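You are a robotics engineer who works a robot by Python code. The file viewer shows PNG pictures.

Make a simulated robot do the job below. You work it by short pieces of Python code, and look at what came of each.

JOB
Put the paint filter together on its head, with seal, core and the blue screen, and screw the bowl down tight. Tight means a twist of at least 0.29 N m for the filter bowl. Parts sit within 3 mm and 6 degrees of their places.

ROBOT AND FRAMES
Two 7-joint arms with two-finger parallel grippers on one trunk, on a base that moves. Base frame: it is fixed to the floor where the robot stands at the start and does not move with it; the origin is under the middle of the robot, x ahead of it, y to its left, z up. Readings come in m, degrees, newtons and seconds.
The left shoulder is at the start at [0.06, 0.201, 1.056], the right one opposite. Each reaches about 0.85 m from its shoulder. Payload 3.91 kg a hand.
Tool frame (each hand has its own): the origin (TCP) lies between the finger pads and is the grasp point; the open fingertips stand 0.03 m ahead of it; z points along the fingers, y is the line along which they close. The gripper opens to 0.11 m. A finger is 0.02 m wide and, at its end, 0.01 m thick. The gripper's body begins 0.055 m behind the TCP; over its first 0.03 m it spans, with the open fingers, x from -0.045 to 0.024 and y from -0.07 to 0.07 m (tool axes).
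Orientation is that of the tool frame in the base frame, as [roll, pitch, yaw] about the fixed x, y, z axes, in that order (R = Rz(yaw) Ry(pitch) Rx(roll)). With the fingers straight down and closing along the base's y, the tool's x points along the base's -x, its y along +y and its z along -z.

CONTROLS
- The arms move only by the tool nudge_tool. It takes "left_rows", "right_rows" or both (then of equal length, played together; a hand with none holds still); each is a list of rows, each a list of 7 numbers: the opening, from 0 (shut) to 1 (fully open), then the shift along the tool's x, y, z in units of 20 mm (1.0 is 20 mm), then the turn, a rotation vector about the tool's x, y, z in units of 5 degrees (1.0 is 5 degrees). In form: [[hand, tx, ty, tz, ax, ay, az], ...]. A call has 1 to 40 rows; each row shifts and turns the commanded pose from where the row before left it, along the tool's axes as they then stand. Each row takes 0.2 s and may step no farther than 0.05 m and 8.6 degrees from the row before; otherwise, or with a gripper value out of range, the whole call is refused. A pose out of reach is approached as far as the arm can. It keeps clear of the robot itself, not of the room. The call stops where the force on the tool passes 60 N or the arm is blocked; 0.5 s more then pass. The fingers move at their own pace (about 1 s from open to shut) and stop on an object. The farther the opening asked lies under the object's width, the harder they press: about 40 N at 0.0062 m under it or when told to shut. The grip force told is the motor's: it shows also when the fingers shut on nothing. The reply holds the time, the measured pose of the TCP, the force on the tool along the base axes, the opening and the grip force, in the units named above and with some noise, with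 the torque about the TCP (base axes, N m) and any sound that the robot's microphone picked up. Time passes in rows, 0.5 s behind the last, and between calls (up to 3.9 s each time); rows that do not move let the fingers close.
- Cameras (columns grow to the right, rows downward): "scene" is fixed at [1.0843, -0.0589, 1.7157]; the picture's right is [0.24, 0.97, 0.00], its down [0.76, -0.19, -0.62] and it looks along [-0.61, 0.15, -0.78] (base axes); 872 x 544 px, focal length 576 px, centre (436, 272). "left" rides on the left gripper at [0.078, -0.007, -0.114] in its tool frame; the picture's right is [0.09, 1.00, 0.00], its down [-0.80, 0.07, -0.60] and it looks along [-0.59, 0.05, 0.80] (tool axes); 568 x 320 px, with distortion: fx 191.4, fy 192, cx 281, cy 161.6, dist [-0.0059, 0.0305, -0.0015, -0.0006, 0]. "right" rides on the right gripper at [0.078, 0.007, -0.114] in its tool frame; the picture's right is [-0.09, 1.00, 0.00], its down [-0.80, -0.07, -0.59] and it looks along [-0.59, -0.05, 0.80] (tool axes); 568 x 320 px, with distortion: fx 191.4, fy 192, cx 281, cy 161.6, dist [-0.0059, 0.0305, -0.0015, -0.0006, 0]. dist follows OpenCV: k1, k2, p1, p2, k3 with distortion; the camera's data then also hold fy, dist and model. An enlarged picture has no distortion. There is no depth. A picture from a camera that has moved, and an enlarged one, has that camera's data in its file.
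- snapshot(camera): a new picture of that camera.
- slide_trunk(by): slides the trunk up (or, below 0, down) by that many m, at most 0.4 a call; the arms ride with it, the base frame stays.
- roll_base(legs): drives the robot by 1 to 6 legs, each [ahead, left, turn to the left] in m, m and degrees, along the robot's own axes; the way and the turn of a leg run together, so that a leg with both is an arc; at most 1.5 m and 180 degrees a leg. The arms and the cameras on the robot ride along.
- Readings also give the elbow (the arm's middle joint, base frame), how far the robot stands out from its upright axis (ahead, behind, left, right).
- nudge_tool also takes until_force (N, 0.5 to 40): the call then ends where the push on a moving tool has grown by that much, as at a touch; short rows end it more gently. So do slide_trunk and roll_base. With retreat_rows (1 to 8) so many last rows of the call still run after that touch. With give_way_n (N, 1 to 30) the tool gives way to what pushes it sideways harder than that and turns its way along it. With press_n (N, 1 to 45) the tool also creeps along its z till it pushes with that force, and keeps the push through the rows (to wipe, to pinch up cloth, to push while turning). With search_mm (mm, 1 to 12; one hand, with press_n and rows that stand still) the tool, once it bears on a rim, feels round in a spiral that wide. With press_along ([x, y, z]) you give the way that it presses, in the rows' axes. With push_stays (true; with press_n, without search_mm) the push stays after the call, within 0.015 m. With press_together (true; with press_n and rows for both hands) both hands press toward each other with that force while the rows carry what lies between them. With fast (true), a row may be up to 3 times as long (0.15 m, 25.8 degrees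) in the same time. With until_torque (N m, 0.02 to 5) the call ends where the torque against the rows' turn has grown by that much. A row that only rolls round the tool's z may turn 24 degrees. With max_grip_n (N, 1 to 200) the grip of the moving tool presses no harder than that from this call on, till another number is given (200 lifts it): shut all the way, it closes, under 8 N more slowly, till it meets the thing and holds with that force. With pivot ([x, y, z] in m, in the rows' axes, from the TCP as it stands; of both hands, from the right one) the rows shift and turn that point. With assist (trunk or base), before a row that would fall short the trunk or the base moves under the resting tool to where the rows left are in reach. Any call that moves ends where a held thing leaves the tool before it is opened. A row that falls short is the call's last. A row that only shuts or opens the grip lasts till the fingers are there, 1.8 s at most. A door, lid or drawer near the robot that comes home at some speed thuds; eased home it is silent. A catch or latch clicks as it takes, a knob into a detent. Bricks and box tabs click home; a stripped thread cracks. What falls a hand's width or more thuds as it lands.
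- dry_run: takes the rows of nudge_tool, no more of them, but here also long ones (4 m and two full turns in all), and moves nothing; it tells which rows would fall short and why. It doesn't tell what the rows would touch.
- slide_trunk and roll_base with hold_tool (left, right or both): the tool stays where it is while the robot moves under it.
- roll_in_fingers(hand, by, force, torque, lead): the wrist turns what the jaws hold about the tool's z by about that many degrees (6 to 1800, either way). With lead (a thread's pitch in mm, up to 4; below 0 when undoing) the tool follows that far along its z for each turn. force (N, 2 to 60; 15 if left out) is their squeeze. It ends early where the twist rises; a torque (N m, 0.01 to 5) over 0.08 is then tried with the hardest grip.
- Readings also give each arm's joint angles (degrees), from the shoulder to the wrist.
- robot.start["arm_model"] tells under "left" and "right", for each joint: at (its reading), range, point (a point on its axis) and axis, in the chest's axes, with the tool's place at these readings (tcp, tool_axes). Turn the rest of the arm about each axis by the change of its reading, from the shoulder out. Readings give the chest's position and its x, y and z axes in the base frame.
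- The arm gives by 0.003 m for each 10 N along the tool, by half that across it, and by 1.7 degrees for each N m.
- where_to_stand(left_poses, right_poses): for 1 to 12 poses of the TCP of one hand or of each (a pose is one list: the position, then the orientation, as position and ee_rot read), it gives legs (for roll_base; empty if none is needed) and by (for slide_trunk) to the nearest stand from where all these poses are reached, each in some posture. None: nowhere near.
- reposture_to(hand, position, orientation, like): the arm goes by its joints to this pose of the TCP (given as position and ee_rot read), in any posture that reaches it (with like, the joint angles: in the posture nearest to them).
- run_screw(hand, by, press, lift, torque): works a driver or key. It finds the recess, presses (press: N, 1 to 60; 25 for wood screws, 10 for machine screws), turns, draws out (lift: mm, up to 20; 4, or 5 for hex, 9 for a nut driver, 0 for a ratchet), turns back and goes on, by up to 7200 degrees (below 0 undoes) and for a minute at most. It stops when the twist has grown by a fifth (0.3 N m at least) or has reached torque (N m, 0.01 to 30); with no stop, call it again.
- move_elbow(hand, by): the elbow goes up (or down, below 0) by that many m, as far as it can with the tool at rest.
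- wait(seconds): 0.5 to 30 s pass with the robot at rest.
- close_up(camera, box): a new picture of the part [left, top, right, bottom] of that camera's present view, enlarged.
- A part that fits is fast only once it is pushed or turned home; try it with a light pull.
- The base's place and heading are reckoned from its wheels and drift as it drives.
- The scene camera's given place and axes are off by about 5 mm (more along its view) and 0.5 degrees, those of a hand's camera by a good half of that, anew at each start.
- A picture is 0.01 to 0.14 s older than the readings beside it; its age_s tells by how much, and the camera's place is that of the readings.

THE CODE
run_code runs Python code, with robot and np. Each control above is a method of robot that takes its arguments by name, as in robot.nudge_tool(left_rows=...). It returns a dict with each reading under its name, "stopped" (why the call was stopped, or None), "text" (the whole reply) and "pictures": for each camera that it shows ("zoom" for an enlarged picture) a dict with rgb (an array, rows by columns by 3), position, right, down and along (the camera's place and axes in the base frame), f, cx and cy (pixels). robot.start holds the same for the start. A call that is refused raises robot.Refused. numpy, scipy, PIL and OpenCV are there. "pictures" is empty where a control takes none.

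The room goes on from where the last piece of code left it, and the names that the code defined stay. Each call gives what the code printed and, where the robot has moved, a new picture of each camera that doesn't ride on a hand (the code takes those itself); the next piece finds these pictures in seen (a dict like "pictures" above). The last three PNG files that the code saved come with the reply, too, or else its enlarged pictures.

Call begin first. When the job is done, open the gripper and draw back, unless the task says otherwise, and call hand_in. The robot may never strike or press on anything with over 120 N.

Request:
begin()

```text
The code runs in /workdir/runs/start0.
time_s: 0.0
left_position: [0.3746, 0.2416, 1.1308]
left_ee_rot: [180.0, -0.1, -180.0]
left_wrist_force: [0.2, 0.2, 0.0]
left_moment: [0.03, 0.01, 0.0]
left_opening: 0.1101
left_grasp_force: 0.1
left_joint angles: [-9.6, 2.0, 1.1, 99.1, -19.9, 83.2, 13.8]
left_elbow: [0.0711, 0.3156, 1.3748]
right_position: [0.4548, -0.1796, 1.1318]
right_ee_rot: [-180.0, -0.1, -180.0]
right_wrist_force: [-0.3, 0.4, 1.3]
right_moment: [0.0, 0.01, 0.02]
right_opening: 0.1098
right_grasp_force: 0.1
right_joint angles: [-13.6, 18.2, 4.0, 83.7, -20.4, 84.7, 20.5]
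right_elbow: [0.1631, -0.2861, 1.3671]
trunk travel left (down, up): [-0.5, 0.09]
robot x, y, heading: [0.0019, 0.0017, -0.1]
stands out: [0.503, 0.287, 0.384, 0.36]
chest position: [0.0012, -0.0008, 1.0566]
chest axes: [[1.0, 0.0, -0.0014], [0.0, 1.0, -0.0002], [0.0014, 0.0002, 1.0]]
at 0 s; pictures: scene
```

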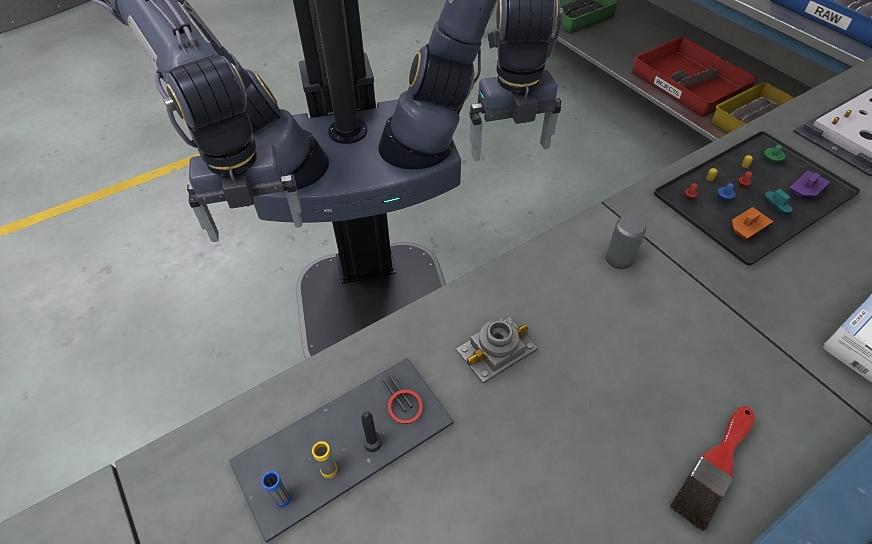

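```python
from PIL import Image
print(robot.start.keys())
print(robot.start["arm_model"])
def save(p,name):
    Image.fromarray(np.asarray(p['rgb']).astype(np.uint8)).save(name)
r=robot.close_up(camera="scene",box=[440,290,560,400]); save(r['pictures']['zoom'],'a.png'); print(r['text'])
r=robot.close_up(camera="scene",box=[230,350,460,544]); save(r['pictures']['zoom'],'b.png')
r=robot.close_up(camera="scene",box=[570,190,690,290]); save(r['pictures']['zoom'],'c.png')
print({k:v for k,v in r['pictures']['zoom'].items() if k!='rgb'})
```

```text
dict_keys(['stopped', 'text', 'time_s', 'left_position', 'left_ee_rot', 'left_wrist_force', 'left_moment', 'left_opening', 'left_grasp_force', 'left_joint angles', 'left_elbow', 'right_position', 'right_ee_rot', 'right_wrist_force', 'right_moment', 'right_opening', 'right_grasp_force', 'right_joint angles', 'right_elbow', 'trunk travel left (down, up)', 'robot x, y, heading', 'stands out', 'chest position', 'chest axes', 'pictures', 'arm_model'])
{'left': {'at': [-9.56, 2.01, 1.07, 99.09, -19.89, 83.16, 13.76], 'range': [[-129.0, 129.0], [-84.0, 118.0], [-147.0, 147.0], [2.0, 152.0], [-164.0, 164.0], [-115.0, 115.0], [-172.0, 172.0]], 'point': [[0.0587, 0.1461, -0.1509], [0.0585, 0.2012, 0.0003], [0.0618, 0.2354, 0.0957], [0.0697, 0.3152, 0.3184], [0.166, 0.2916, 0.3066], [0.3707, 0.2415, 0.2817], [0.3708, 0.2415, 0.2117]], 'axis': [[-0.0014, 0.3428, 0.9394], [0.1666, 0.9264, -0.3377], [-0.0332, -0.3371, -0.9409], [0.1849, 0.9231, -0.3372], [-0.9646, 0.2362, 0.1174], [0.2379, 0.9713, 0.0006], [-0.0018, -0.0002, 1.0]], 'slides': [False, False, False, False, False, False, False], 'tcp': [0.3711, 0.2415, 0.0767], 'tool_axes': [[-1.0, 0.0, -0.0018], [0.0, 1.0, 0.0002], [0.0018, 0.0002, -1.0]]}, 'right': {'at': [-13.61, 18.18, 3.98, 83.71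, -20.42, 84.75, 20.53], 'range': [[-129.0, 129.0], [-84.0, 118.0], [-147.0, 147.0], [2.0, 152.0], [-164.0, 164.0], [-115.0, 115.0], [-172.0, 172.0]], 'point': [[0.0587, -0.1464, -0.1509], [0.0585, -0.2016, 0.0003], [0.0891, -0.2276, 0.0934], [0.1605, -0.2884, 0.3106], [0.2537, -0.2536, 0.3016], [0.4515, -0.1795, 0.2826], [0.4517, -0.1794, 0.2126]], 'axis': [[0.0014, 0.3431, -0.9393], [-0.2358, 0.9129, 0.3331], [0.3019, -0.257, 0.9181], [-0.2994, 0.8887, 0.3472], [0.9327, 0.3492, -0.0897], [-0.3507, 0.9365, -0.0002], [0.0018, 0.0004, -1.0]], 'slides': [False, False, False, False, False, False, False], 'tcp': [0.4519, -0.1794, 0.0776], 'tool_axes': [[-1.0, 0.0, -0.0018], [0.0, 1.0, 0.0004], [0.0018, 0.0004, -1.0]]}}
4.95 times; it has an f, cx and cy of its own
{'position': array([ 1.0843, -0.0589,  1.7157]), 'right': array([0.241 , 0.9705, 0.    ]), 'down': array([ 0.7579, -0.1882, -0.6247]), 'along': array([-0.6063,  0.1506, -0.7809]), 'f': 3134.8, 'cx': -619.4, 'cy': 446.1, 'age_s': 0.114}
at 0 s; pictures: a.png, b.png, c.png
```

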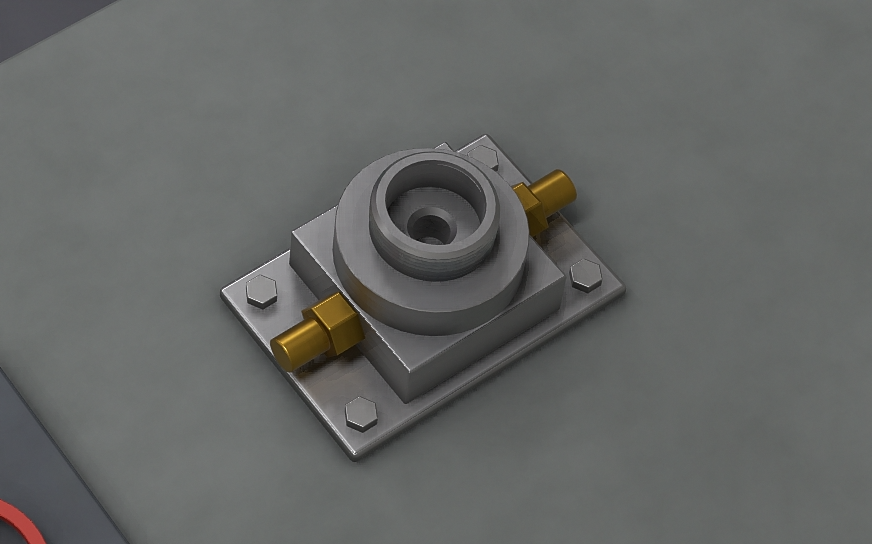

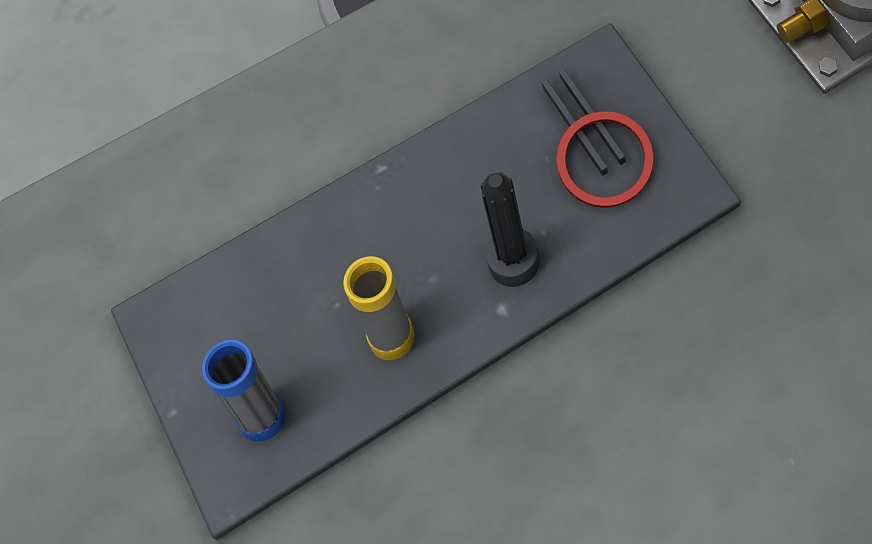

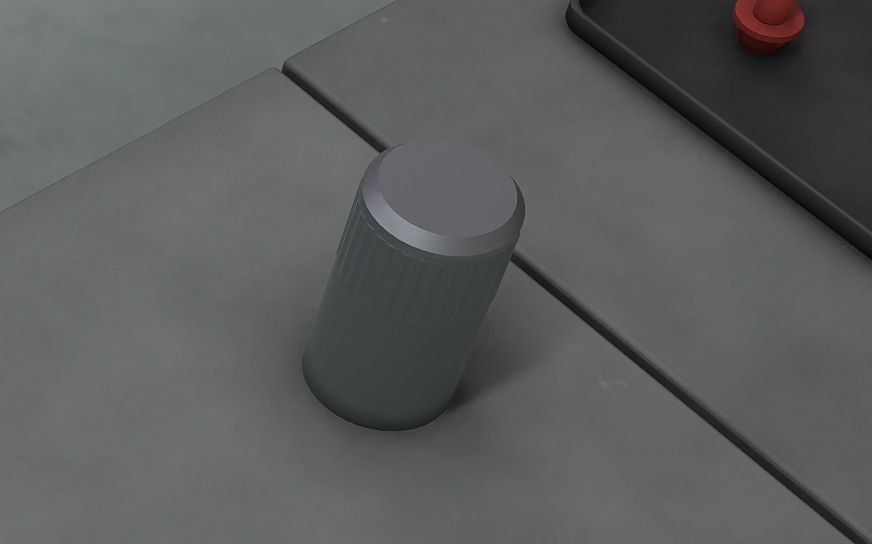

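```python
r=robot.close_up(camera="scene",box=[340,365,440,465]); save(r['pictures']['zoom'],'a.png')
l=robot.snapshot(camera="left"); save(l['pictures']['left'],'b.png')
r=robot.snapshot(camera="right"); save(r['pictures']['right'],'c.png')
print({k:v for k,v in r['pictures']['right'].items() if k!='rgb'})
print(r['text'])
```

```text
{'position': array([ 0.3759, -0.1724,  1.2461]), 'right': array([0.0876, 0.9961, 0.0013]), 'down': array([ 0.8012, -0.0712,  0.5941]), 'along': array([ 0.5919, -0.051 , -0.8044]), 'f': 191.4, 'cx': 281.0, 'cy': 161.6, 'fy': 192.0, 'dist': array([-0.0059,  0.0305, -0.0015, -0.0006,  0.    ]), 'model': 'radial', 'age_s': 0.047}
taken
at 0 s; pictures: a.png, b.png, c.png
```

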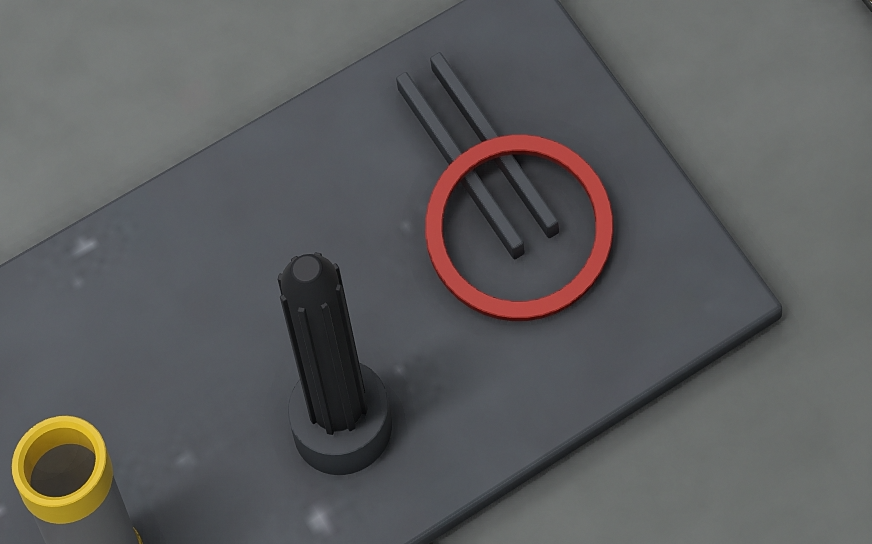

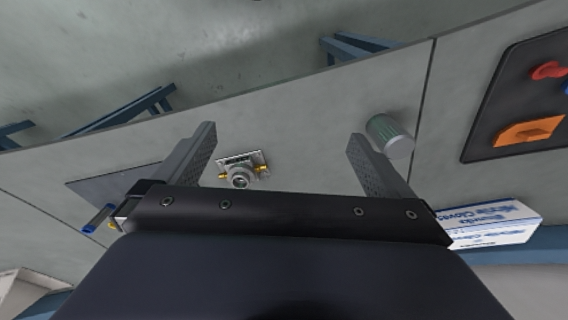

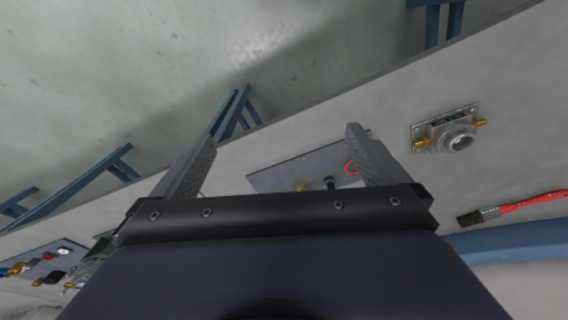

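```python
import cv2
from scipy.spatial.transform import Rotation as Rot
def ray(p,u,v):
    if 'dist' in p and p.get('dist') is not None and np.any(np.asarray(p['dist'])!=0):
        K=np.array([[p['f'],0,p['cx']],[0,p.get('fy',p['f']),p['cy']],[0,0,1.]])
        xy=cv2.undistortPoints(np.array([[[u,v]]],float),K,np.asarray(p['dist'],float))[0,0]
    else:
        xy=((u-p['cx'])/p['f'],(v-p['cy'])/p.get('fy',p['f']))
    d=np.asarray(p['along'])+xy[0]*np.asarray(p['right'])+xy[1]*np.asarray(p['down'])
    return np.asarray(p['position'],float),d/np.linalg.norm(d)
def tri(rays):
    A=np.zeros((3,3));b=np.zeros(3)
    for o,d in rays:
        M=np.eye(3)-np.outer(d,d);A+=M;b+=M@o
    x=np.linalg.solve(A,b)
    return x,[round(float(np.linalg.norm(np.cross(x-o,d))),4) for o,d in rays]
def atz(p,u,v,z):
    o,d=ray(p,u,v); return o+d*(z-o[2])/d[2]
def proj(p,X):
    X=np.asarray(X,float)-np.asarray(p['position'])
    c=np.array([X@np.asarray(p['right']),X@np.asarray(p['down']),X@np.asarray(p['along'])])
    if 'dist' in p and p.get('dist') is not None:
        K=np.array([[p['f'],0,p['cx']],[0,p.get('fy',p['f']),p['cy']],[0,0,1.]])
        return cv2.projectPoints(c.reshape(1,3),np.zeros(3),np.zeros(3),K,np.asarray(p['dist'],float))[0].ravel()
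    return np.array([p['cx']+p['f']*c[0]/c[2],p['cy']+p.get('fy',p['f'])*c[1]/c[2]])
def zoom(cam,box,name=None):
    p=robot.close_up(camera=cam,box=[int(b) for b in box])['pictures']['zoom']
    if name: save(p,name)
    return p
def snap(cam,name=None):
    p=robot.snapshot(camera=cam)['pictures'][cam]
    if name: save(p,name)
    return p
S_head=zoom('scene',[440,290,560,400])
L0=zoom('left',[200,135,290,200],'a.png')
R0=zoom('right',[400,95,500,165],'b.png')
L1=zoom('left',[345,100,440,170],'c.png')
print({k:v for k,v in R0.items() if k!='rgb'},R0['rgb'].shape)
```

```text
{'position': array([ 0.3759, -0.1724,  1.2461]), 'right': array([0.0876, 0.9961, 0.0013]), 'down': array([ 0.8012, -0.0712,  0.5941]), 'along': array([ 0.5919, -0.051 , -0.8044]), 'f': 877.3, 'cx': -472.0, 'cy': 302.2, 'age_s': 0.047} (319, 568, 3)
at 0 s; pictures: a.png, b.png, c.png
```

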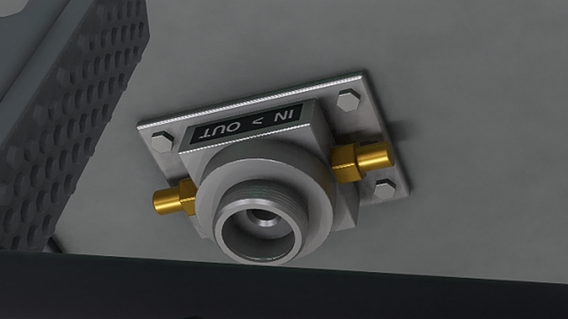

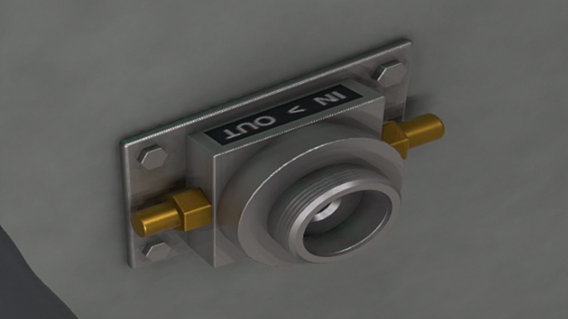

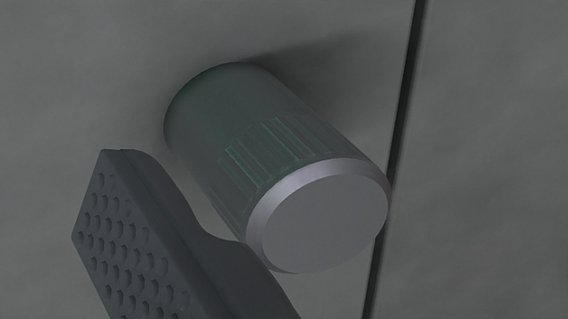

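```python
print(tri([ray(S_head,261,290),ray(L0,162,142),ray(R0,152,158)]))
print(tri([ray(S_head,483,157),ray(L0,347,100),ray(R0,391,73)]))
print(tri([ray(S_head,586,274),ray(L0,384,188)]))
print(tri([ray(S_head,361,412),ray(R0,156,251)]))
print('top',tri([ray(S_head,436,204),ray(L0,258,232),ray(R0,347,222)]))
print('top LR',tri([ray(L0,258,232),ray(R0,347,222)]))
S_bowl=zoom('scene',[570,190,690,290])
print('bowl',tri([ray(S_bowl,447,188),ray(L1,324,222)]))
print(tri([ray(S_head,221,293),ray(L0,137,125),ray(R0,123,141)]))
print(tri([ray(S_head,486,135),ray(L0,362,72),ray(R0,411,41)]))
```

```text
(array([0.59727131, 0.11139801, 0.86378635]), [0.0011, 0.0012, 0.0003])
(array([0.56290147, 0.20434609, 0.8638534 ]), [0.0008, 0.001, 0.0009])
(array([0.61807623, 0.22392116, 0.86275143]), [0.0002, 0.0002])
(array([0.65230586, 0.1313293 , 0.86487948]), [0.0006, 0.0006])
top (array([0.60762886, 0.16790895, 0.91458234]), [0.001, 0.0012, 0.0014])
top LR (array([0.60587014, 0.16739715, 0.91643985]), [0.0007, 0.0007])
bowl (array([0.46496495, 0.46749414, 0.94803222]), [0.0035, 0.0035])
(array([0.59110715, 0.09859703, 0.85793862]), [0.0015, 0.0016, 0.0008])
(array([0.55026733, 0.21076248, 0.85806099]), [0.001, 0.0012, 0.0014])
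at 0 s; pictures: 012_zoom.png
```

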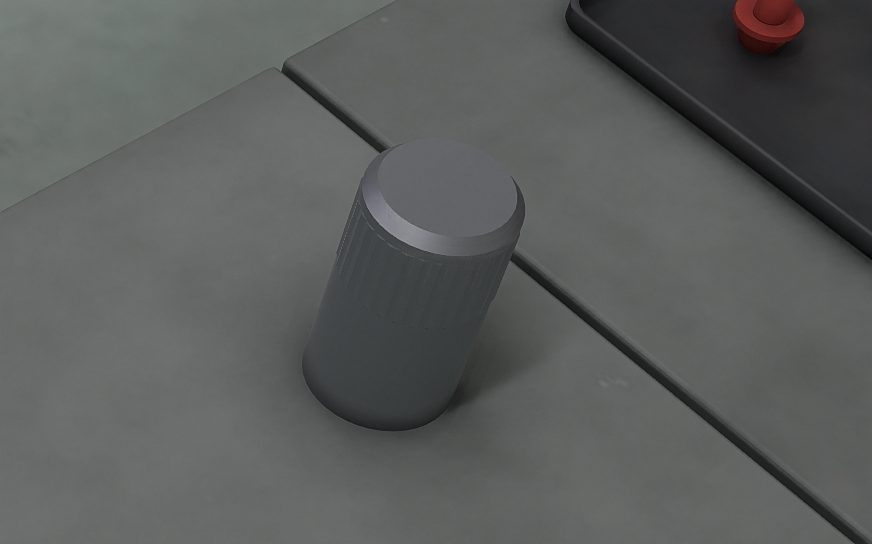

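```python
S_mat=zoom('scene',[230,350,460,544])
S_seal=zoom('scene',[340,365,440,465])
for n,(u,v) in dict(blue_base=(262,418),yel_base=(391,337),core_base=(513,263),seal=(605,159),c1=(611,24),c2=(741,203),c3=(216,537),c4=(111,310)).items():
    print(n,atz(S_mat,u,v,0.858))
for z in (0.91,0.92,0.93,0.94):
    print(z,atz(S_mat,228,365,z),atz(S_mat,368,279,z),atz(S_mat,496,180,z))
a=atz(S_seal,426,227,0.862);b=atz(S_seal,613,227,0.862);print('seal OD',np.linalg.norm(a-b))
a=atz(S_seal,442,227,0.862);b=atz(S_seal,596,227,0.862);print('seal ID',np.linalg.norm(a-b))
a=atz(S_head,370,210,0.912);b=atz(S_head,501,210,0.912);print('neck OD',np.linalg.norm(a-b))
a=atz(S_head,386,204,0.915);b=atz(S_head,486,204,0.915);print('neck ID',np.linalg.norm(a-b))
a=atz(S_head,335,228,0.9);b=atz(S_head,528,228,0.9);print('shoulder OD',np.linalg.norm(a-b))
a=atz(S_bowl,361,195,0.944);b=atz(S_bowl,525,203,0.944);print('bowl OD',np.linalg.norm(a-b))
a=atz(S_mat,202,365,0.925);b=atz(S_mat,253,365,0.925);print('screen OD',np.linalg.norm(a-b))
Ra=zoom('right',[280,140,380,196],'a.png')
zoom('scene',[250,430,350,520],'b.png')
```

```text
blue_base [ 0.77390241 -0.21033113  0.858     ]
yel_base [ 0.74798857 -0.1402307   0.858     ]
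core_base [ 0.72339602 -0.07001082  0.858     ]
seal [ 0.67530175 -0.0081561   0.858     ]
c1 [0.58969031 0.01382201 0.858     ]
c2 [0.7198547 0.0604923 0.858    ]
c3 [ 0.82633918 -0.23699978  0.858     ]
c4 [ 0.69704974 -0.2847441   0.858     ]
0.91 [ 0.7628286  -0.21545032  0.91      ] [ 0.73574165 -0.14290292  0.91      ] [ 0.69791327 -0.07016352  0.91      ]
0.92 [ 0.76681856 -0.21350729  0.92      ] [ 0.74006781 -0.14186032  0.92      ] [ 0.70270893 -0.07002372  0.92      ]
0.93 [ 0.77080852 -0.21156425  0.93      ] [ 0.74439396 -0.14081771  0.93      ] [ 0.7075046  -0.06988392  0.93      ]
0.94 [ 0.77479849 -0.20962122  0.94      ] [ 0.74872012 -0.1397751   0.94      ] [ 0.71230026 -0.06974412  0.94      ]
seal OD 0.05493756346879749
seal ID 0.045242699327245006
neck OD 0.04364579648928073
neck ID 0.03324469426739838
shoulder OD 0.06495986933581042
bowl OD 0.05452313572297362
screen OD 0.024792421298085916
at 0 s; pictures: a.png, b.png
```

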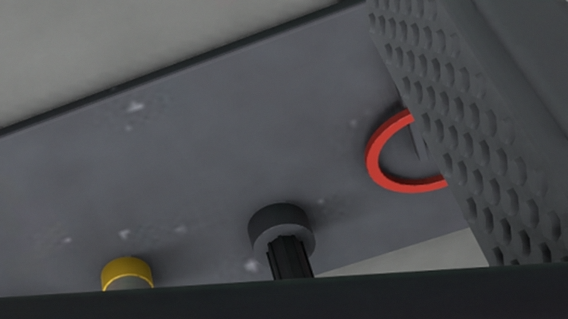

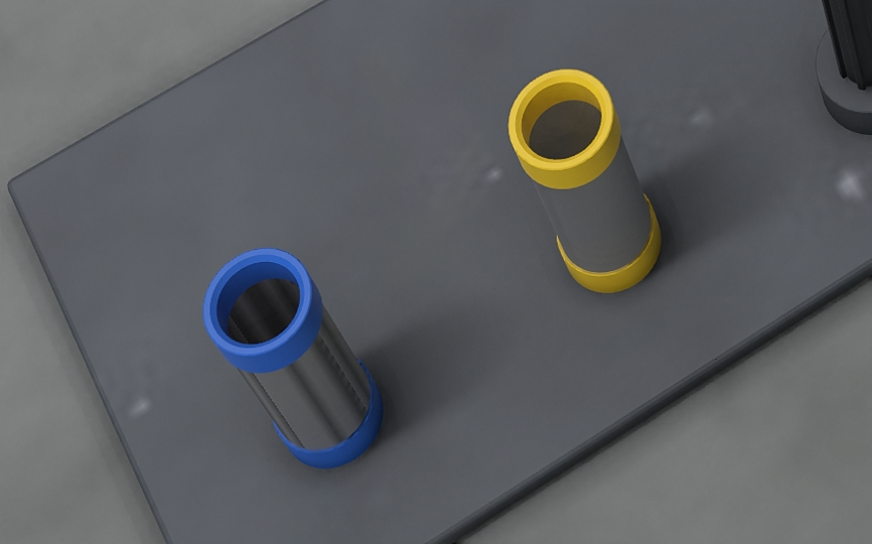

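```python
S0=robot.start['pictures']['scene']
e1=atz(S0,603,203,0.853);e2=atz(S0,113,464,0.853)
print(e1,e2,np.degrees(np.arctan2(*(e1-e2)[[1,0]]))-90)
th=np.radians(20);U=np.array([np.cos(th),np.sin(th),0]);V=np.array([-np.sin(th),np.cos(th),0])
print('edge u',e1@U,e2@U,'v',e1@V,e2@V)
for uv in [(300,285),(440,250),(445,285),(305,355)]:
    print('base plate',[atz(S0,*uv,z).round(3) for z in (0.1,0.2)])
print(robot.where_to_stand(left_poses=[[0.465,0.467,0.93,180,0,-160],[0.607,0.168,0.97,180,0,-160],[0.607,0.168,1.08,180,0,-160]],right_poses=[[0.774,-0.21,0.93,180,0,-160],[0.607,0.168,0.92,180,0,-160],[0.607,0.168,1.1,180,0,-160],[0.675,-0.008,0.89,180,0,-160]])['text'])
```

```text
[0.31797831 0.49630442 0.853     ] [ 0.65790344 -0.45676769  0.853     ] 19.62941396391814
edge u 0.4685479821720178 0.46200326000052855 v 0.35761860812983615 -0.6542374601136214
base plate [array([-0.229, -0.227,  0.1  ]), array([-0.147, -0.217,  0.2  ])]
base plate [array([-0.268,  0.292,  0.1  ]), array([-0.184,  0.27 ,  0.2  ])]
base plate [array([-0.106,  0.269,  0.1  ]), array([-0.032,  0.249,  0.2  ])]
base plate [array([ 0.06 , -0.239,  0.1  ]), array([ 0.124, -0.228,  0.2  ])]
legs: [[0.15, 0.075, 0.0], [0.0, 0.0, 15.0]]
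by: 0.0
at 0 s; pictures: scene
```

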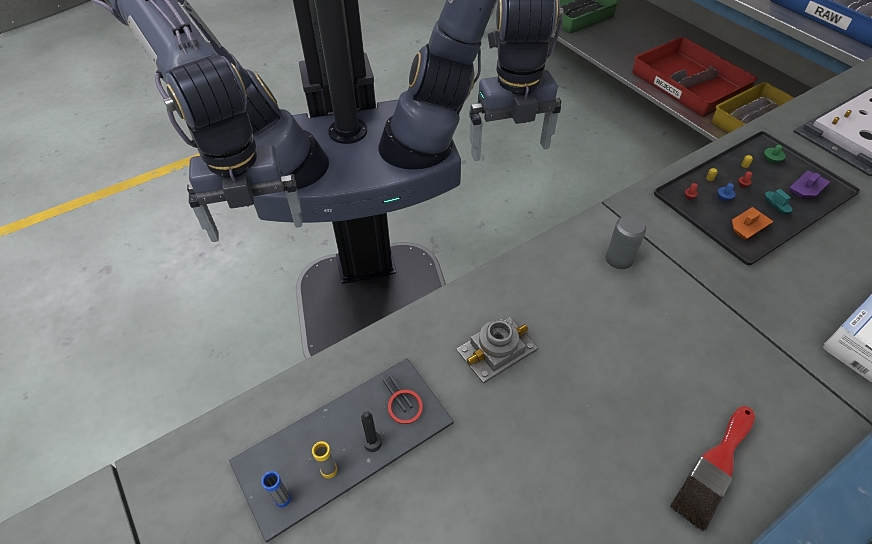

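```python
print(atz(S0,390,215,0.85),atz(S0,390,215,0.80))
r=robot.roll_base(legs=[[0,0,20],[0.19,-0.09,0]])
print(r['text'])
```

```text
[0.24097721 0.05154135 0.85      ] [0.19226965 0.05792008 0.8       ]
time_s: 3.1
left_position: [0.4757, 0.3353, 1.1304]
left_ee_rot: [-180.0, -0.2, -159.9]
left_wrist_force: [0.0, -0.1, 0.5]
left_moment: [-0.01, -0.01, -0.01]
left_opening: 0.1101
left_grasp_force: 0.0
left_joint angles: [-9.5, 2.1, 1.0, 99.1, -19.9, 83.2, 13.7]
left_elbow: [0.1695, 0.3002, 1.3737]
right_position: [0.6975, -0.03, 1.1325]
right_ee_rot: [180.0, -0.2, -159.9]
right_wrist_force: [-0.6, 0.4, -0.2]
right_moment: [-0.01, 0.01, 0.0]
right_opening: 0.1098
right_grasp_force: 0.1
right_joint angles: [-13.6, 18.3, 4.0, 83.7, -20.4, 84.8, 20.5]
right_elbow: [0.459, -0.2343, 1.3645]
trunk travel left (down, up): [-0.5, 0.09]
robot x, y, heading: [0.2079, -0.0182, 20.0]
stands out: [0.504, 0.287, 0.383, 0.36]
chest position: [0.2097, -0.0188, 1.0565]
chest axes: [[0.9392, 0.3434, -0.0018], [-0.3434, 0.9392, 0.0], [0.0017, 0.0007, 1.0]]
at 3 s; pictures: scene
```

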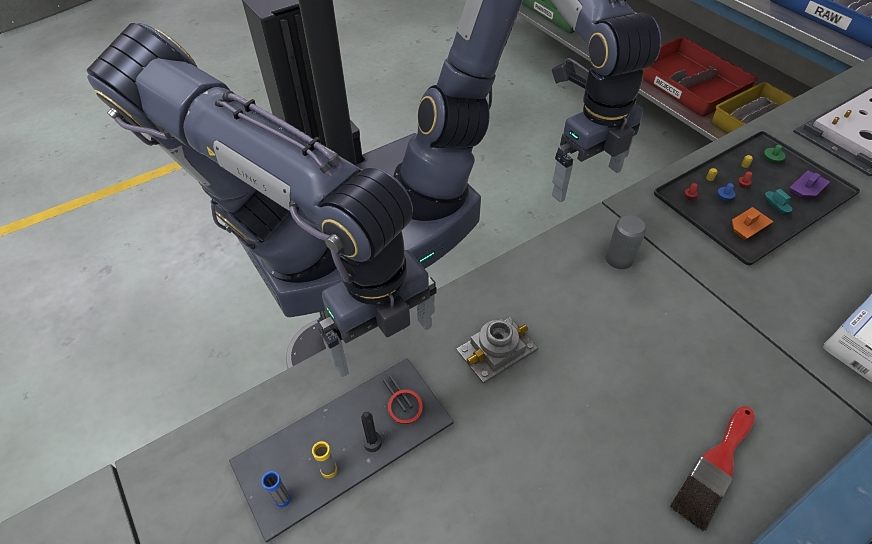

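```python
st=r
GRIP={'left':1.0,'right':1.0}
def upd(r):
    global st
    if 'left_position' in r: st=r
    return r
def pose(h):
    return np.array(st[h+'_position'],float),Rot.from_euler('xyz',st[h+'_ee_rot'],degrees=True).as_matrix()
def Rdown(yaw=20,tilt=0):
    # fingers down, tool x toward the robot for yaw=20; tilt>0 leans the fingers forward (away from the camera side)
    R=Rot.from_euler('xyz',[180,0,yaw-180],degrees=True).as_matrix()
    return R@Rot.from_euler('y',-tilt,degrees=True).as_matrix()
def mkrows(p0,R0,p1,R1,g,step=0.02,astep=6):
    rv=Rot.from_matrix(R0.T@R1).as_rotvec()
    n=int(max(1,np.ceil(np.linalg.norm(p1-p0)/step),np.ceil(np.degrees(np.linalg.norm(rv))/astep)))
    rows=[];R=R0
    for i in range(n):
        d=R.T@(p1-p0)/n
        rows.append([float(g)]+list(map(float,d/0.02))+list(map(float,np.degrees(rv)/n/5)))
        R=R@Rot.from_rotvec(rv/n).as_matrix()
    return rows
def brief(r,h):
    print(h,'p',np.round(r[h+'_position'],4),'rot',r[h+'_ee_rot'],'F',r[h+'_wrist_force'],'M',r[h+'_moment'],'open',r[h+'_opening'],'gf',r[h+'_grasp_force'],'stop',r['stopped'])
    ex=[l for l in r['text'].split('\n') if not l.startswith(('time_s','left_','right_','trunk travel','robot x','stands out','chest '))]
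    if ex: print('   ',ex)
def nudge(h,rows,quiet=False,**kw):
    r=upd(robot.nudge_tool(**{h+'_rows':rows},**kw))
    GRIP[h]=rows[-1][0]
    if not quiet or r['stopped']: brief(r,h)
    return r
def goto(h,p=None,R=None,g=None,step=0.02,astep=6,quiet=False,**kw):
    p0,R0=pose(h)
    p=p0 if p is None else np.array(p,float); R=R0 if R is None else R
    g=GRIP[h] if g is None else g
    rows=mkrows(p0,R0,p,R,g,step,astep)
    while rows:
        r=nudge(h,rows[:40],quiet=quiet,**kw); rows=rows[40:]
        if r['stopped']: break
    return r
def rel(h,d,g=None,step=0.01,**kw):
    p0,R0=pose(h)
    g=GRIP[h] if g is None else g
    return nudge(h,mkrows(p0,R0,p0+np.array(d,float),R0,g,step),**kw)
def dry(h,p,R):
    p0,R0=pose(h)
    print(robot.dry_run(**{h+'_rows':mkrows(p0,R0,np.array(p,float),R,GRIP[h],0.04,8)})['text'])
def wait(t=0.5,h=None):
    r=upd(robot.wait(seconds=t))
    if h: brief(r,h)
    return r
print(Rdown(20).round(3),pose('right')[1].round(3))
seal=np.array([0.675,-0.008,0.86])
goto('right',seal+np.array([0,0,0.16])-0.0*U,Rdown(20))
p=snap('right','a.png')
print(proj(p,seal))
c=proj(p,seal)
Z1=zoom('right',[c[0]-60,c[1]-45,c[0]+60,c[1]+25],'b.png')
```

```text
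[[-0.94  -0.342 -0.   ]
 [-0.342  0.94   0.   ]
 [ 0.     0.    -1.   ]] [[-0.939 -0.344 -0.003]
 [-0.344  0.939 -0.001]
 [ 0.003  0.    -1.   ]]
right p [ 0.6741 -0.0086  1.0195] rot [180.0, -0.1, -159.9] F [-0.1, -0.1, -0.1] M [-0.02, 0.0, -0.02] open 0.1098 gf 0.0 stop None
    ["right joints allow a turn about the tool's z of: [220.0, -230.0]"]
[280.99230669  91.96606051]
at 5 s; pictures: scene, a.png, b.png
```

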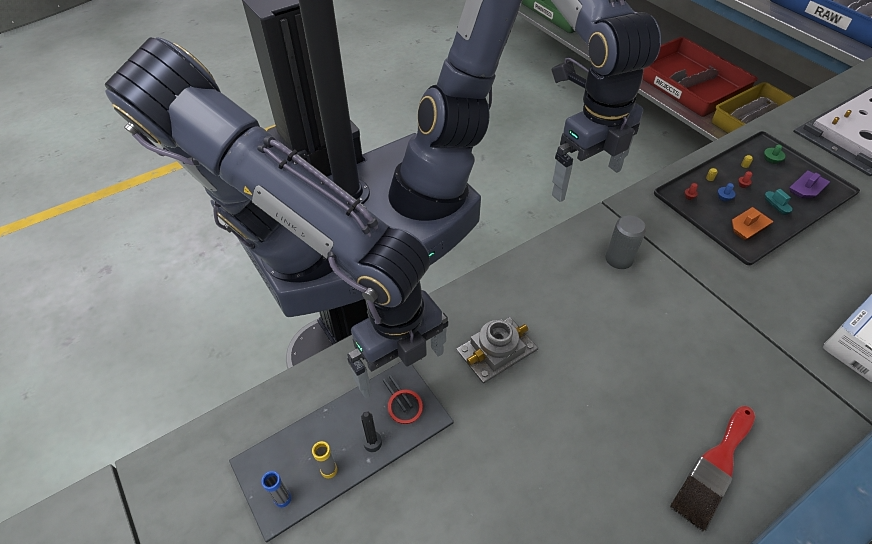

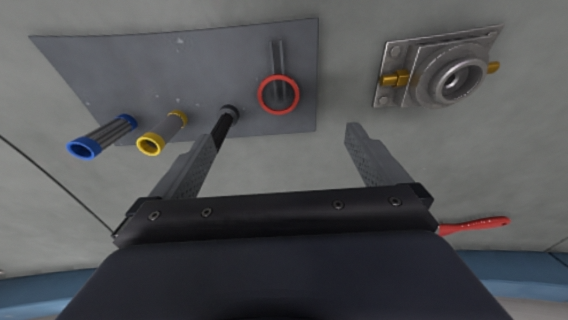

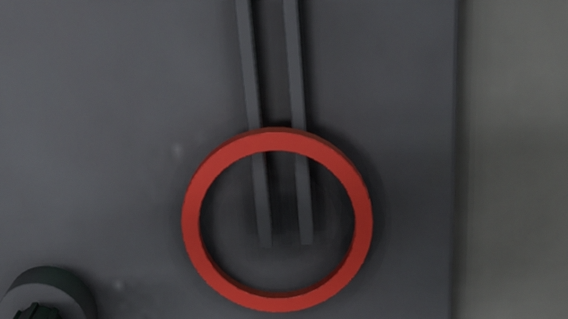

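```python
head=np.array([0.607,0.168,0.915])
def zoom_at(cam,X,half,name=None,p=None):
    p=p or snap(cam)
    c=proj(p,X); H,W=p['rgb'].shape[:2]
    d=np.asarray(X)-p['position']; dep=d@np.asarray(p['along'])
    hy=max(p['f']*half/dep*np.linalg.norm(d)/dep,H/12); hx=hy*W/H
    b=[max(0,c[0]-hx),max(0,c[1]-hy),min(W,c[0]+hx),min(H,c[1]+hy)]
    if b[2]-b[0]<10 or b[3]-b[1]<10: return None
    z=zoom(cam,b,name)
    if cam!='scene': z['tool']=pose(cam)
    return z
def mosaic(ps,name,cols=2):
    ims=[np.asarray(p['rgb'] if isinstance(p,dict) else p).astype(np.uint8) for p in ps if p is not None]
    h=max(i.shape[0] for i in ims);w=max(i.shape[1] for i in ims)
    rows=-(-len(ims)//cols);M=np.zeros((rows*h,cols*w,3),np.uint8)
    for k,i in enumerate(ims): M[k//cols*h:k//cols*h+i.shape[0],k%cols*w:k%cols*w+i.shape[1]]=i
    Image.fromarray(M).save(name)
core=np.array([0.723,-0.070,0.90]);blue=np.array([0.774,-0.210,0.90])
views=[]
def collect():
    wait(0.5)
    p=snap('right');p['tool']=pose('right')
    v=dict(full=p,seal=zoom_at('right',seal,0.04,p=p),head=zoom_at('right',head-[0,0,0.025],0.05,p=p),core=zoom_at('right',core,0.06,p=p),blue=zoom_at('right',blue,0.06,p=p))
    views.append(v);return v
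collect()
goto('right',seal+np.array([0,0,0.16])+0.12*V+0.01*U,Rdown(20),quiet=True);collect()
goto('right',seal+np.array([0,0,0.16])+0.10*V-0.02*U,Rdown(-40),quiet=True);collect()
goto('right',seal+np.array([0,0,0.16])+0.06*V-0.0*U,Rdown(80),quiet=True);collect()
mosaic([v['full'] for v in views],'a.png')
mosaic([v['seal'] for v in views],'b.png')
mosaic([v['head'] for v in views],'c.png')
```

```text
at 16 s; pictures: scene, a.png, b.png, c.png
```

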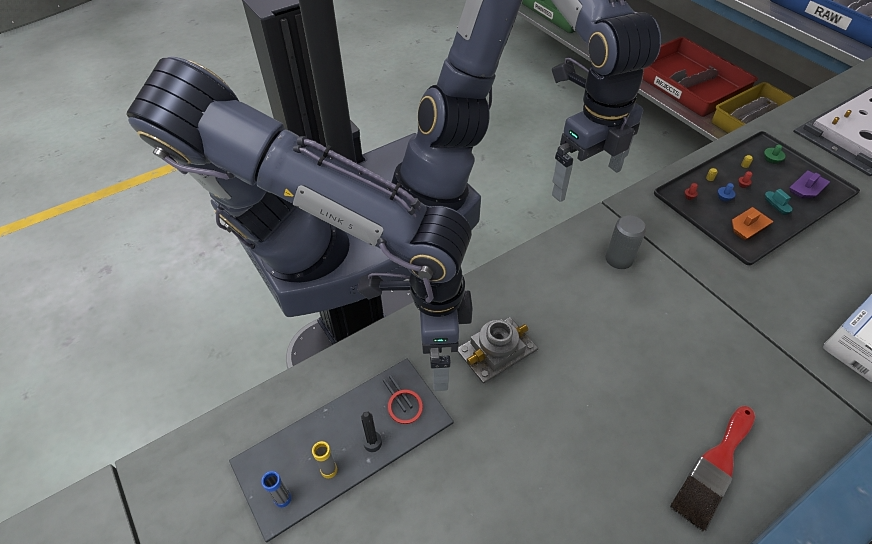

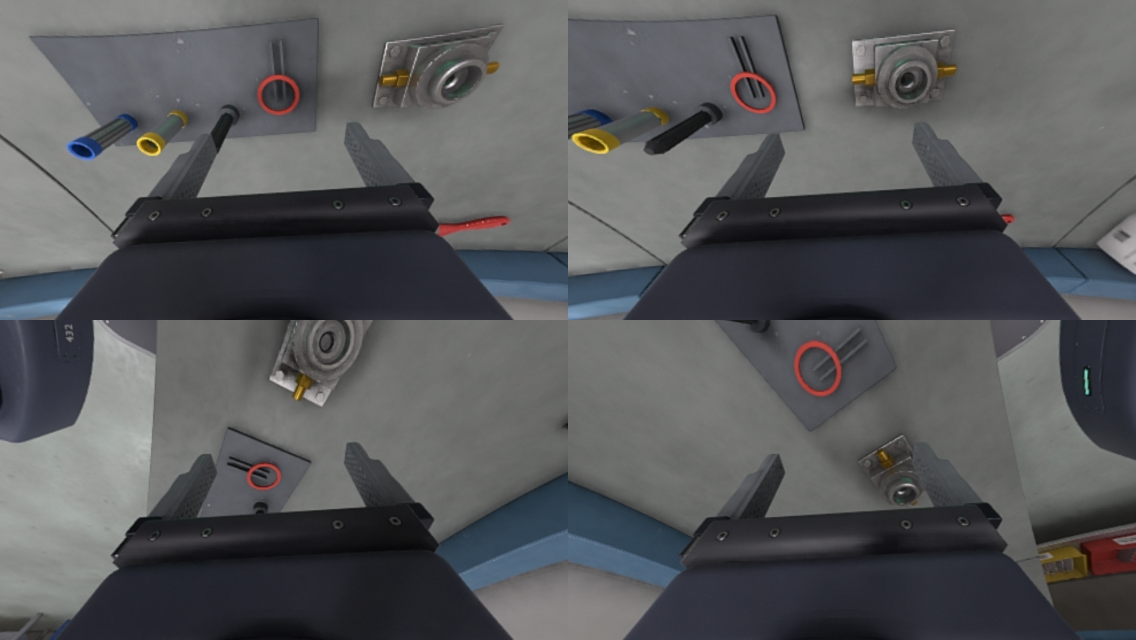

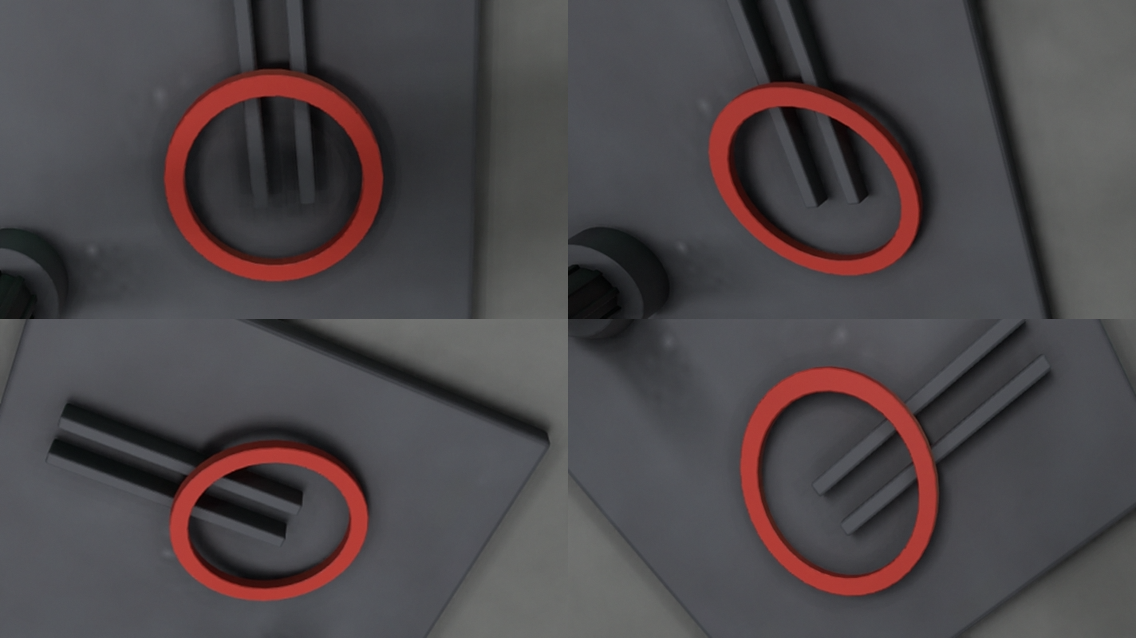

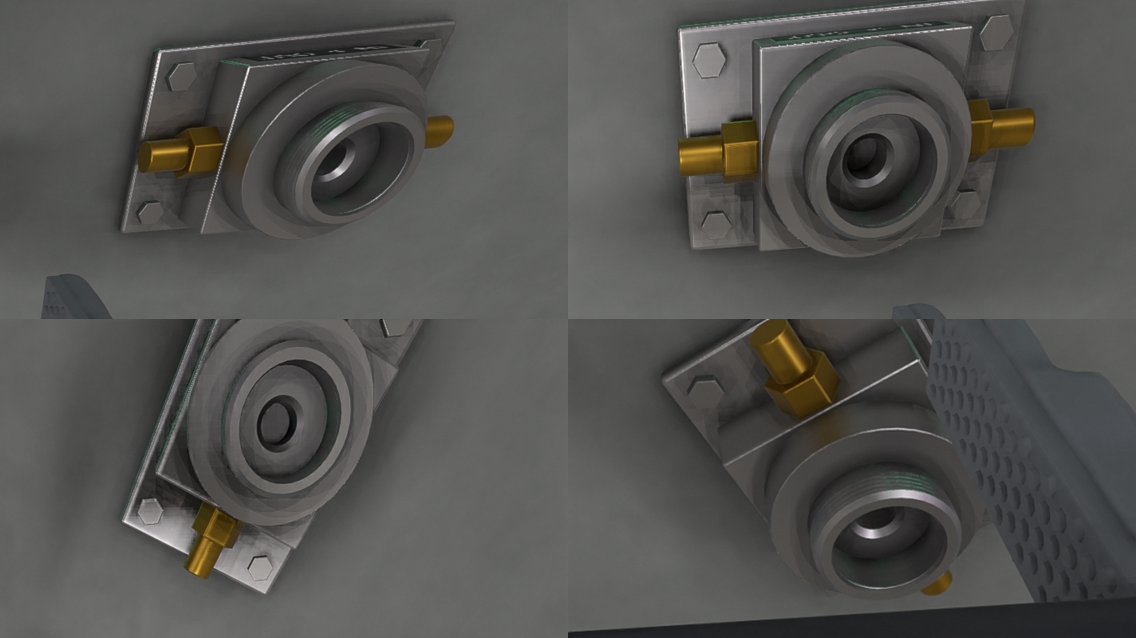

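```python
from scipy.optimize import least_squares
def redness(p):
    a=np.asarray(p['rgb']).astype(float)
    return (a[...,0]-np.maximum(a[...,1],a[...,2]))/(a[...,0]+10)
def contours(score,thr,up=3):
    s=cv2.resize(cv2.GaussianBlur(score.astype(np.float32),(0,0),0.7),None,fx=up,fy=up,interpolation=cv2.INTER_LINEAR)
    cs,hi=cv2.findContours((s>thr).astype(np.uint8),cv2.RETR_CCOMP,cv2.CHAIN_APPROX_NONE)
    cs=sorted(cs,key=lambda c:-len(c))
    return [(c[:,0,:]+0.5)/up-0.5 for c in cs]
def camc(p,cal):
    # corrected camera: cal = shift (tool frame) and rotation vector (tool frame)
    o=np.asarray(p['position'],float);M=np.array([p['right'],p['down'],p['along']],float).T
    if 'tool' in p and cal is not None:
        Rt=p['tool'][1]
        o=o+Rt@cal[:3];M=Rot.from_rotvec(Rt@cal[3:6]).as_matrix()@M
    return o,M
def rays(p,uv,cal):
    o,M=camc(p,cal);uv=np.atleast_2d(np.asarray(uv,float))
    d=np.c_[(uv[:,0]-p['cx'])/p['f'],(uv[:,1]-p['cy'])/p['f'],np.ones(len(uv))]@M.T
    return o,d/np.linalg.norm(d,axis=1)[:,None]
def projc(p,X,cal):
    o,M=camc(p,cal);c=(np.atleast_2d(X)-o)@M
    return np.c_[p['cx']+p['f']*c[:,0]/c[:,2],p['cy']+p['f']*c[:,1]/c[:,2]]
def ringres(p,uv,cal,c,n,t,Rr,outer):
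    o,d=rays(p,uv,cal)
    P=[]
    for s in (t/2,-t/2):
        k=((c+n*s-o)@n)/(d@n);P.append(o+d*k[:,None]-(c+n*s))
    if outer:
        e=P[1]-P[0];k=np.clip(-(P[0]*e).sum(1)/((e*e).sum(1)+1e-15),0,1)
        return np.linalg.norm(P[0]+e*k[:,None],axis=1)-Rr
    return np.maximum(np.linalg.norm(P[0],axis=1),np.linalg.norm(P[1],axis=1))-Rr
def sub(c,n=60): return c[np.linspace(0,len(c)-1,n).astype(int)]
obs=[]
for v in views:
    cs=contours(redness(v['seal']),0.33);obs.append((v['seal'],sub(cs[0]),sub(cs[1])))
pts={ # mosaic pixel picks, head views
 'b_nr':{0:(180,77),1:(708-568,61),2:(150,511-319),3:(704-568,390-319)},
 'b_fr':{0:(150,212),1:(715-568,224),2:(259,567-319)},
 'b_nl':{1:(996-568,31)},
 'p_nr':{0:(157,51),1:(678-568,29),2:(123,520-319),3:(662-568,379-319)},
 'p_fr':{0:(122,232),1:(692-568,249),2:(267,594-319)}}
pts['b_nr'],pts['b_fr']
names=['b_nr','b_fr','p_nr','p_fr']
def nrm(a,b): 
    n=np.array([a,b,1.]);return n/np.linalg.norm(n)
def res(x):
    cal=x[:6];c=x[6:9];n=nrm(*x[9:11]);Ro,Ri,t=x[11:14];out=[]
    for p,co,ci in obs:
        out+= [ringres(p,co,cal,c,n,t,Ro,True)/0.0003/4,ringres(p,ci,cal,c,n,t,Ri,False)/0.0003/4]
    for i,nm in enumerate(names):
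        X=x[14+3*i:17+3*i]
        for k,uv in pts[nm].items():
            o,d=rays(views[k]['head'],uv,cal);out.append(np.cross(X-o,d[0])/0.0005)
    out+=[cal[:3]/0.003,cal[3:]/0.006]
    return np.concatenate(out)
x0=np.r_[np.zeros(6),seal,0,0,0.027,0.022,0.003,0.597,0.111,0.863,0.652,0.131,0.863,0.591,0.098,0.858,0.665,0.125,0.858]
s=least_squares(res,x0,x_scale=0.001)
x=s.x;np.set_printoptions(precision=4,suppress=True)
print('cal',x[:3],np.degrees(x[3:6]),'cost',s.cost)
print('seal',x[6:9],'tilt',np.degrees(x[9:11]),x[11:14]);print(x[14:].reshape(-1,3))
print('sd',np.sqrt(np.diag(np.linalg.inv(s.jac.T@s.jac)))[:14])
print(res(x)[480:].round(1))
CAL={'right':x[:6].copy(),'left':np.zeros(6)}
```

```text
cal [-0.0613  0.0263  0.0016] [ 3.61   11.9215  1.5275] cost 9013.00373015998
seal [ 0.6742 -0.0003  0.8756] tilt [3.1415 7.5338] [0.0257 0.0203 0.002 ]
[[0.6123 0.1128 0.912 ]
 [0.6518 0.1356 0.8524]
 [0.6122 0.1008 0.9363]
 [0.6644 0.1296 0.847 ]]
sd [0.0008 0.0009 0.003  0.0036 0.003  0.0016 0.0002 0.0002 0.0031 0.0206
 0.0167 0.0001 0.0001 0.0008]
[-23.    9.5   7.6  22.7  24.8  -3.    0.   13.5  -0.2   1.  -47.1 -16.
   0.8   2.    0.9   7.5   3.3   0.9  -8.3  -5.5  -1.  -35.8  10.2  10.5
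  30.1  30.8  -6.1   7.9  17.6  -2.   -0.9 -58.9 -18.9   0.4   3.1   1.2
   6.4   2.8   1.   -6.8  -6.1  -1.1 -20.4   8.8   0.5  10.5  34.7   4.4]
at 16 s; pictures: none, as the robot has not moved
```

```python
pts['b_fr'][3]=pts['b_nr'].pop(3);pts['p_fr'][3]=pts['p_nr'].pop(3)
s=least_squares(res,x0,x_scale=0.001)
x=s.x
print('cal',x[:3],np.degrees(x[3:6]),'cost',s.cost)
print('seal',x[6:9],'tilt',np.degrees(x[9:11]),x[11:14]);print(x[14:].reshape(-1,3))
print('sd',np.sqrt(np.diag(np.linalg.inv(s.jac.T@s.jac)))[:14])
print(res(x)[480:].round(1)); print(np.std(res(x)[:480].reshape(8,60),axis=1)*1.2)
CAL={'right':x[:6].copy(),'left':np.zeros(6)}
```

```text
cal [ 0.0001  0.0035 -0.0006] [-0.0085  0.4132  0.5449] cost 14.767401224072604
seal [ 0.6733 -0.0094  0.8771] tilt [9.9646 2.0163] [0.0275 0.0224 0.0034]
[[0.591  0.1129 0.8708]
 [0.6453 0.1322 0.8699]
 [0.5849 0.1007 0.8654]
 [0.6585 0.1266 0.8664]]
sd [0.0008 0.001  0.003  0.0033 0.003  0.0016 0.0002 0.0002 0.0031 0.0102
 0.0086 0.0001 0.0002 0.0005]
[-0.3 -0.  -0.   1.  -0.   0.1 -0.7  0.  -0.1  0.5  0.4  0.3  0.7  0.1
  0.2 -0.7  0.3 -0.2 -0.4 -0.8 -0.5 -0.1 -0.   0.   0.4  0.2  0.  -0.3
 -0.2  0.  -0.   0.6  0.3  0.5 -0.2  0.1 -0.1 -0.8 -0.  -0.5  0.3  0.1
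  0.   1.2 -0.2 -0.   1.2  1.6]
[0.2353 0.147  0.2035 0.2498 0.1924 0.2718 0.1656 0.2422]
at 16 s; pictures: none, as the robot has not moved
```

```python
goto('right',seal+np.array([0,0,0.17])-0.06*V+0.07*U,Rdown(20),quiet=True);v=collect()
goto('right',seal+np.array([0,0,0.15])-0.10*V-0.06*U,Rdown(20,25),quiet=True);v2=collect()
mosaic([views[-2]['full'],views[-1]['full']],'a.png')
mosaic([v['core'] for v in views if v['core'] is not None],'b.png')
zoom_at('scene',pose('right')[0]+[0,0,0.05],0.1,'c.png')
print([v['core'] is None for v in views])
```

```text
[False, False, False, False, False, False]
at 22 s; pictures: scene, a.png, b.png, c.png
```

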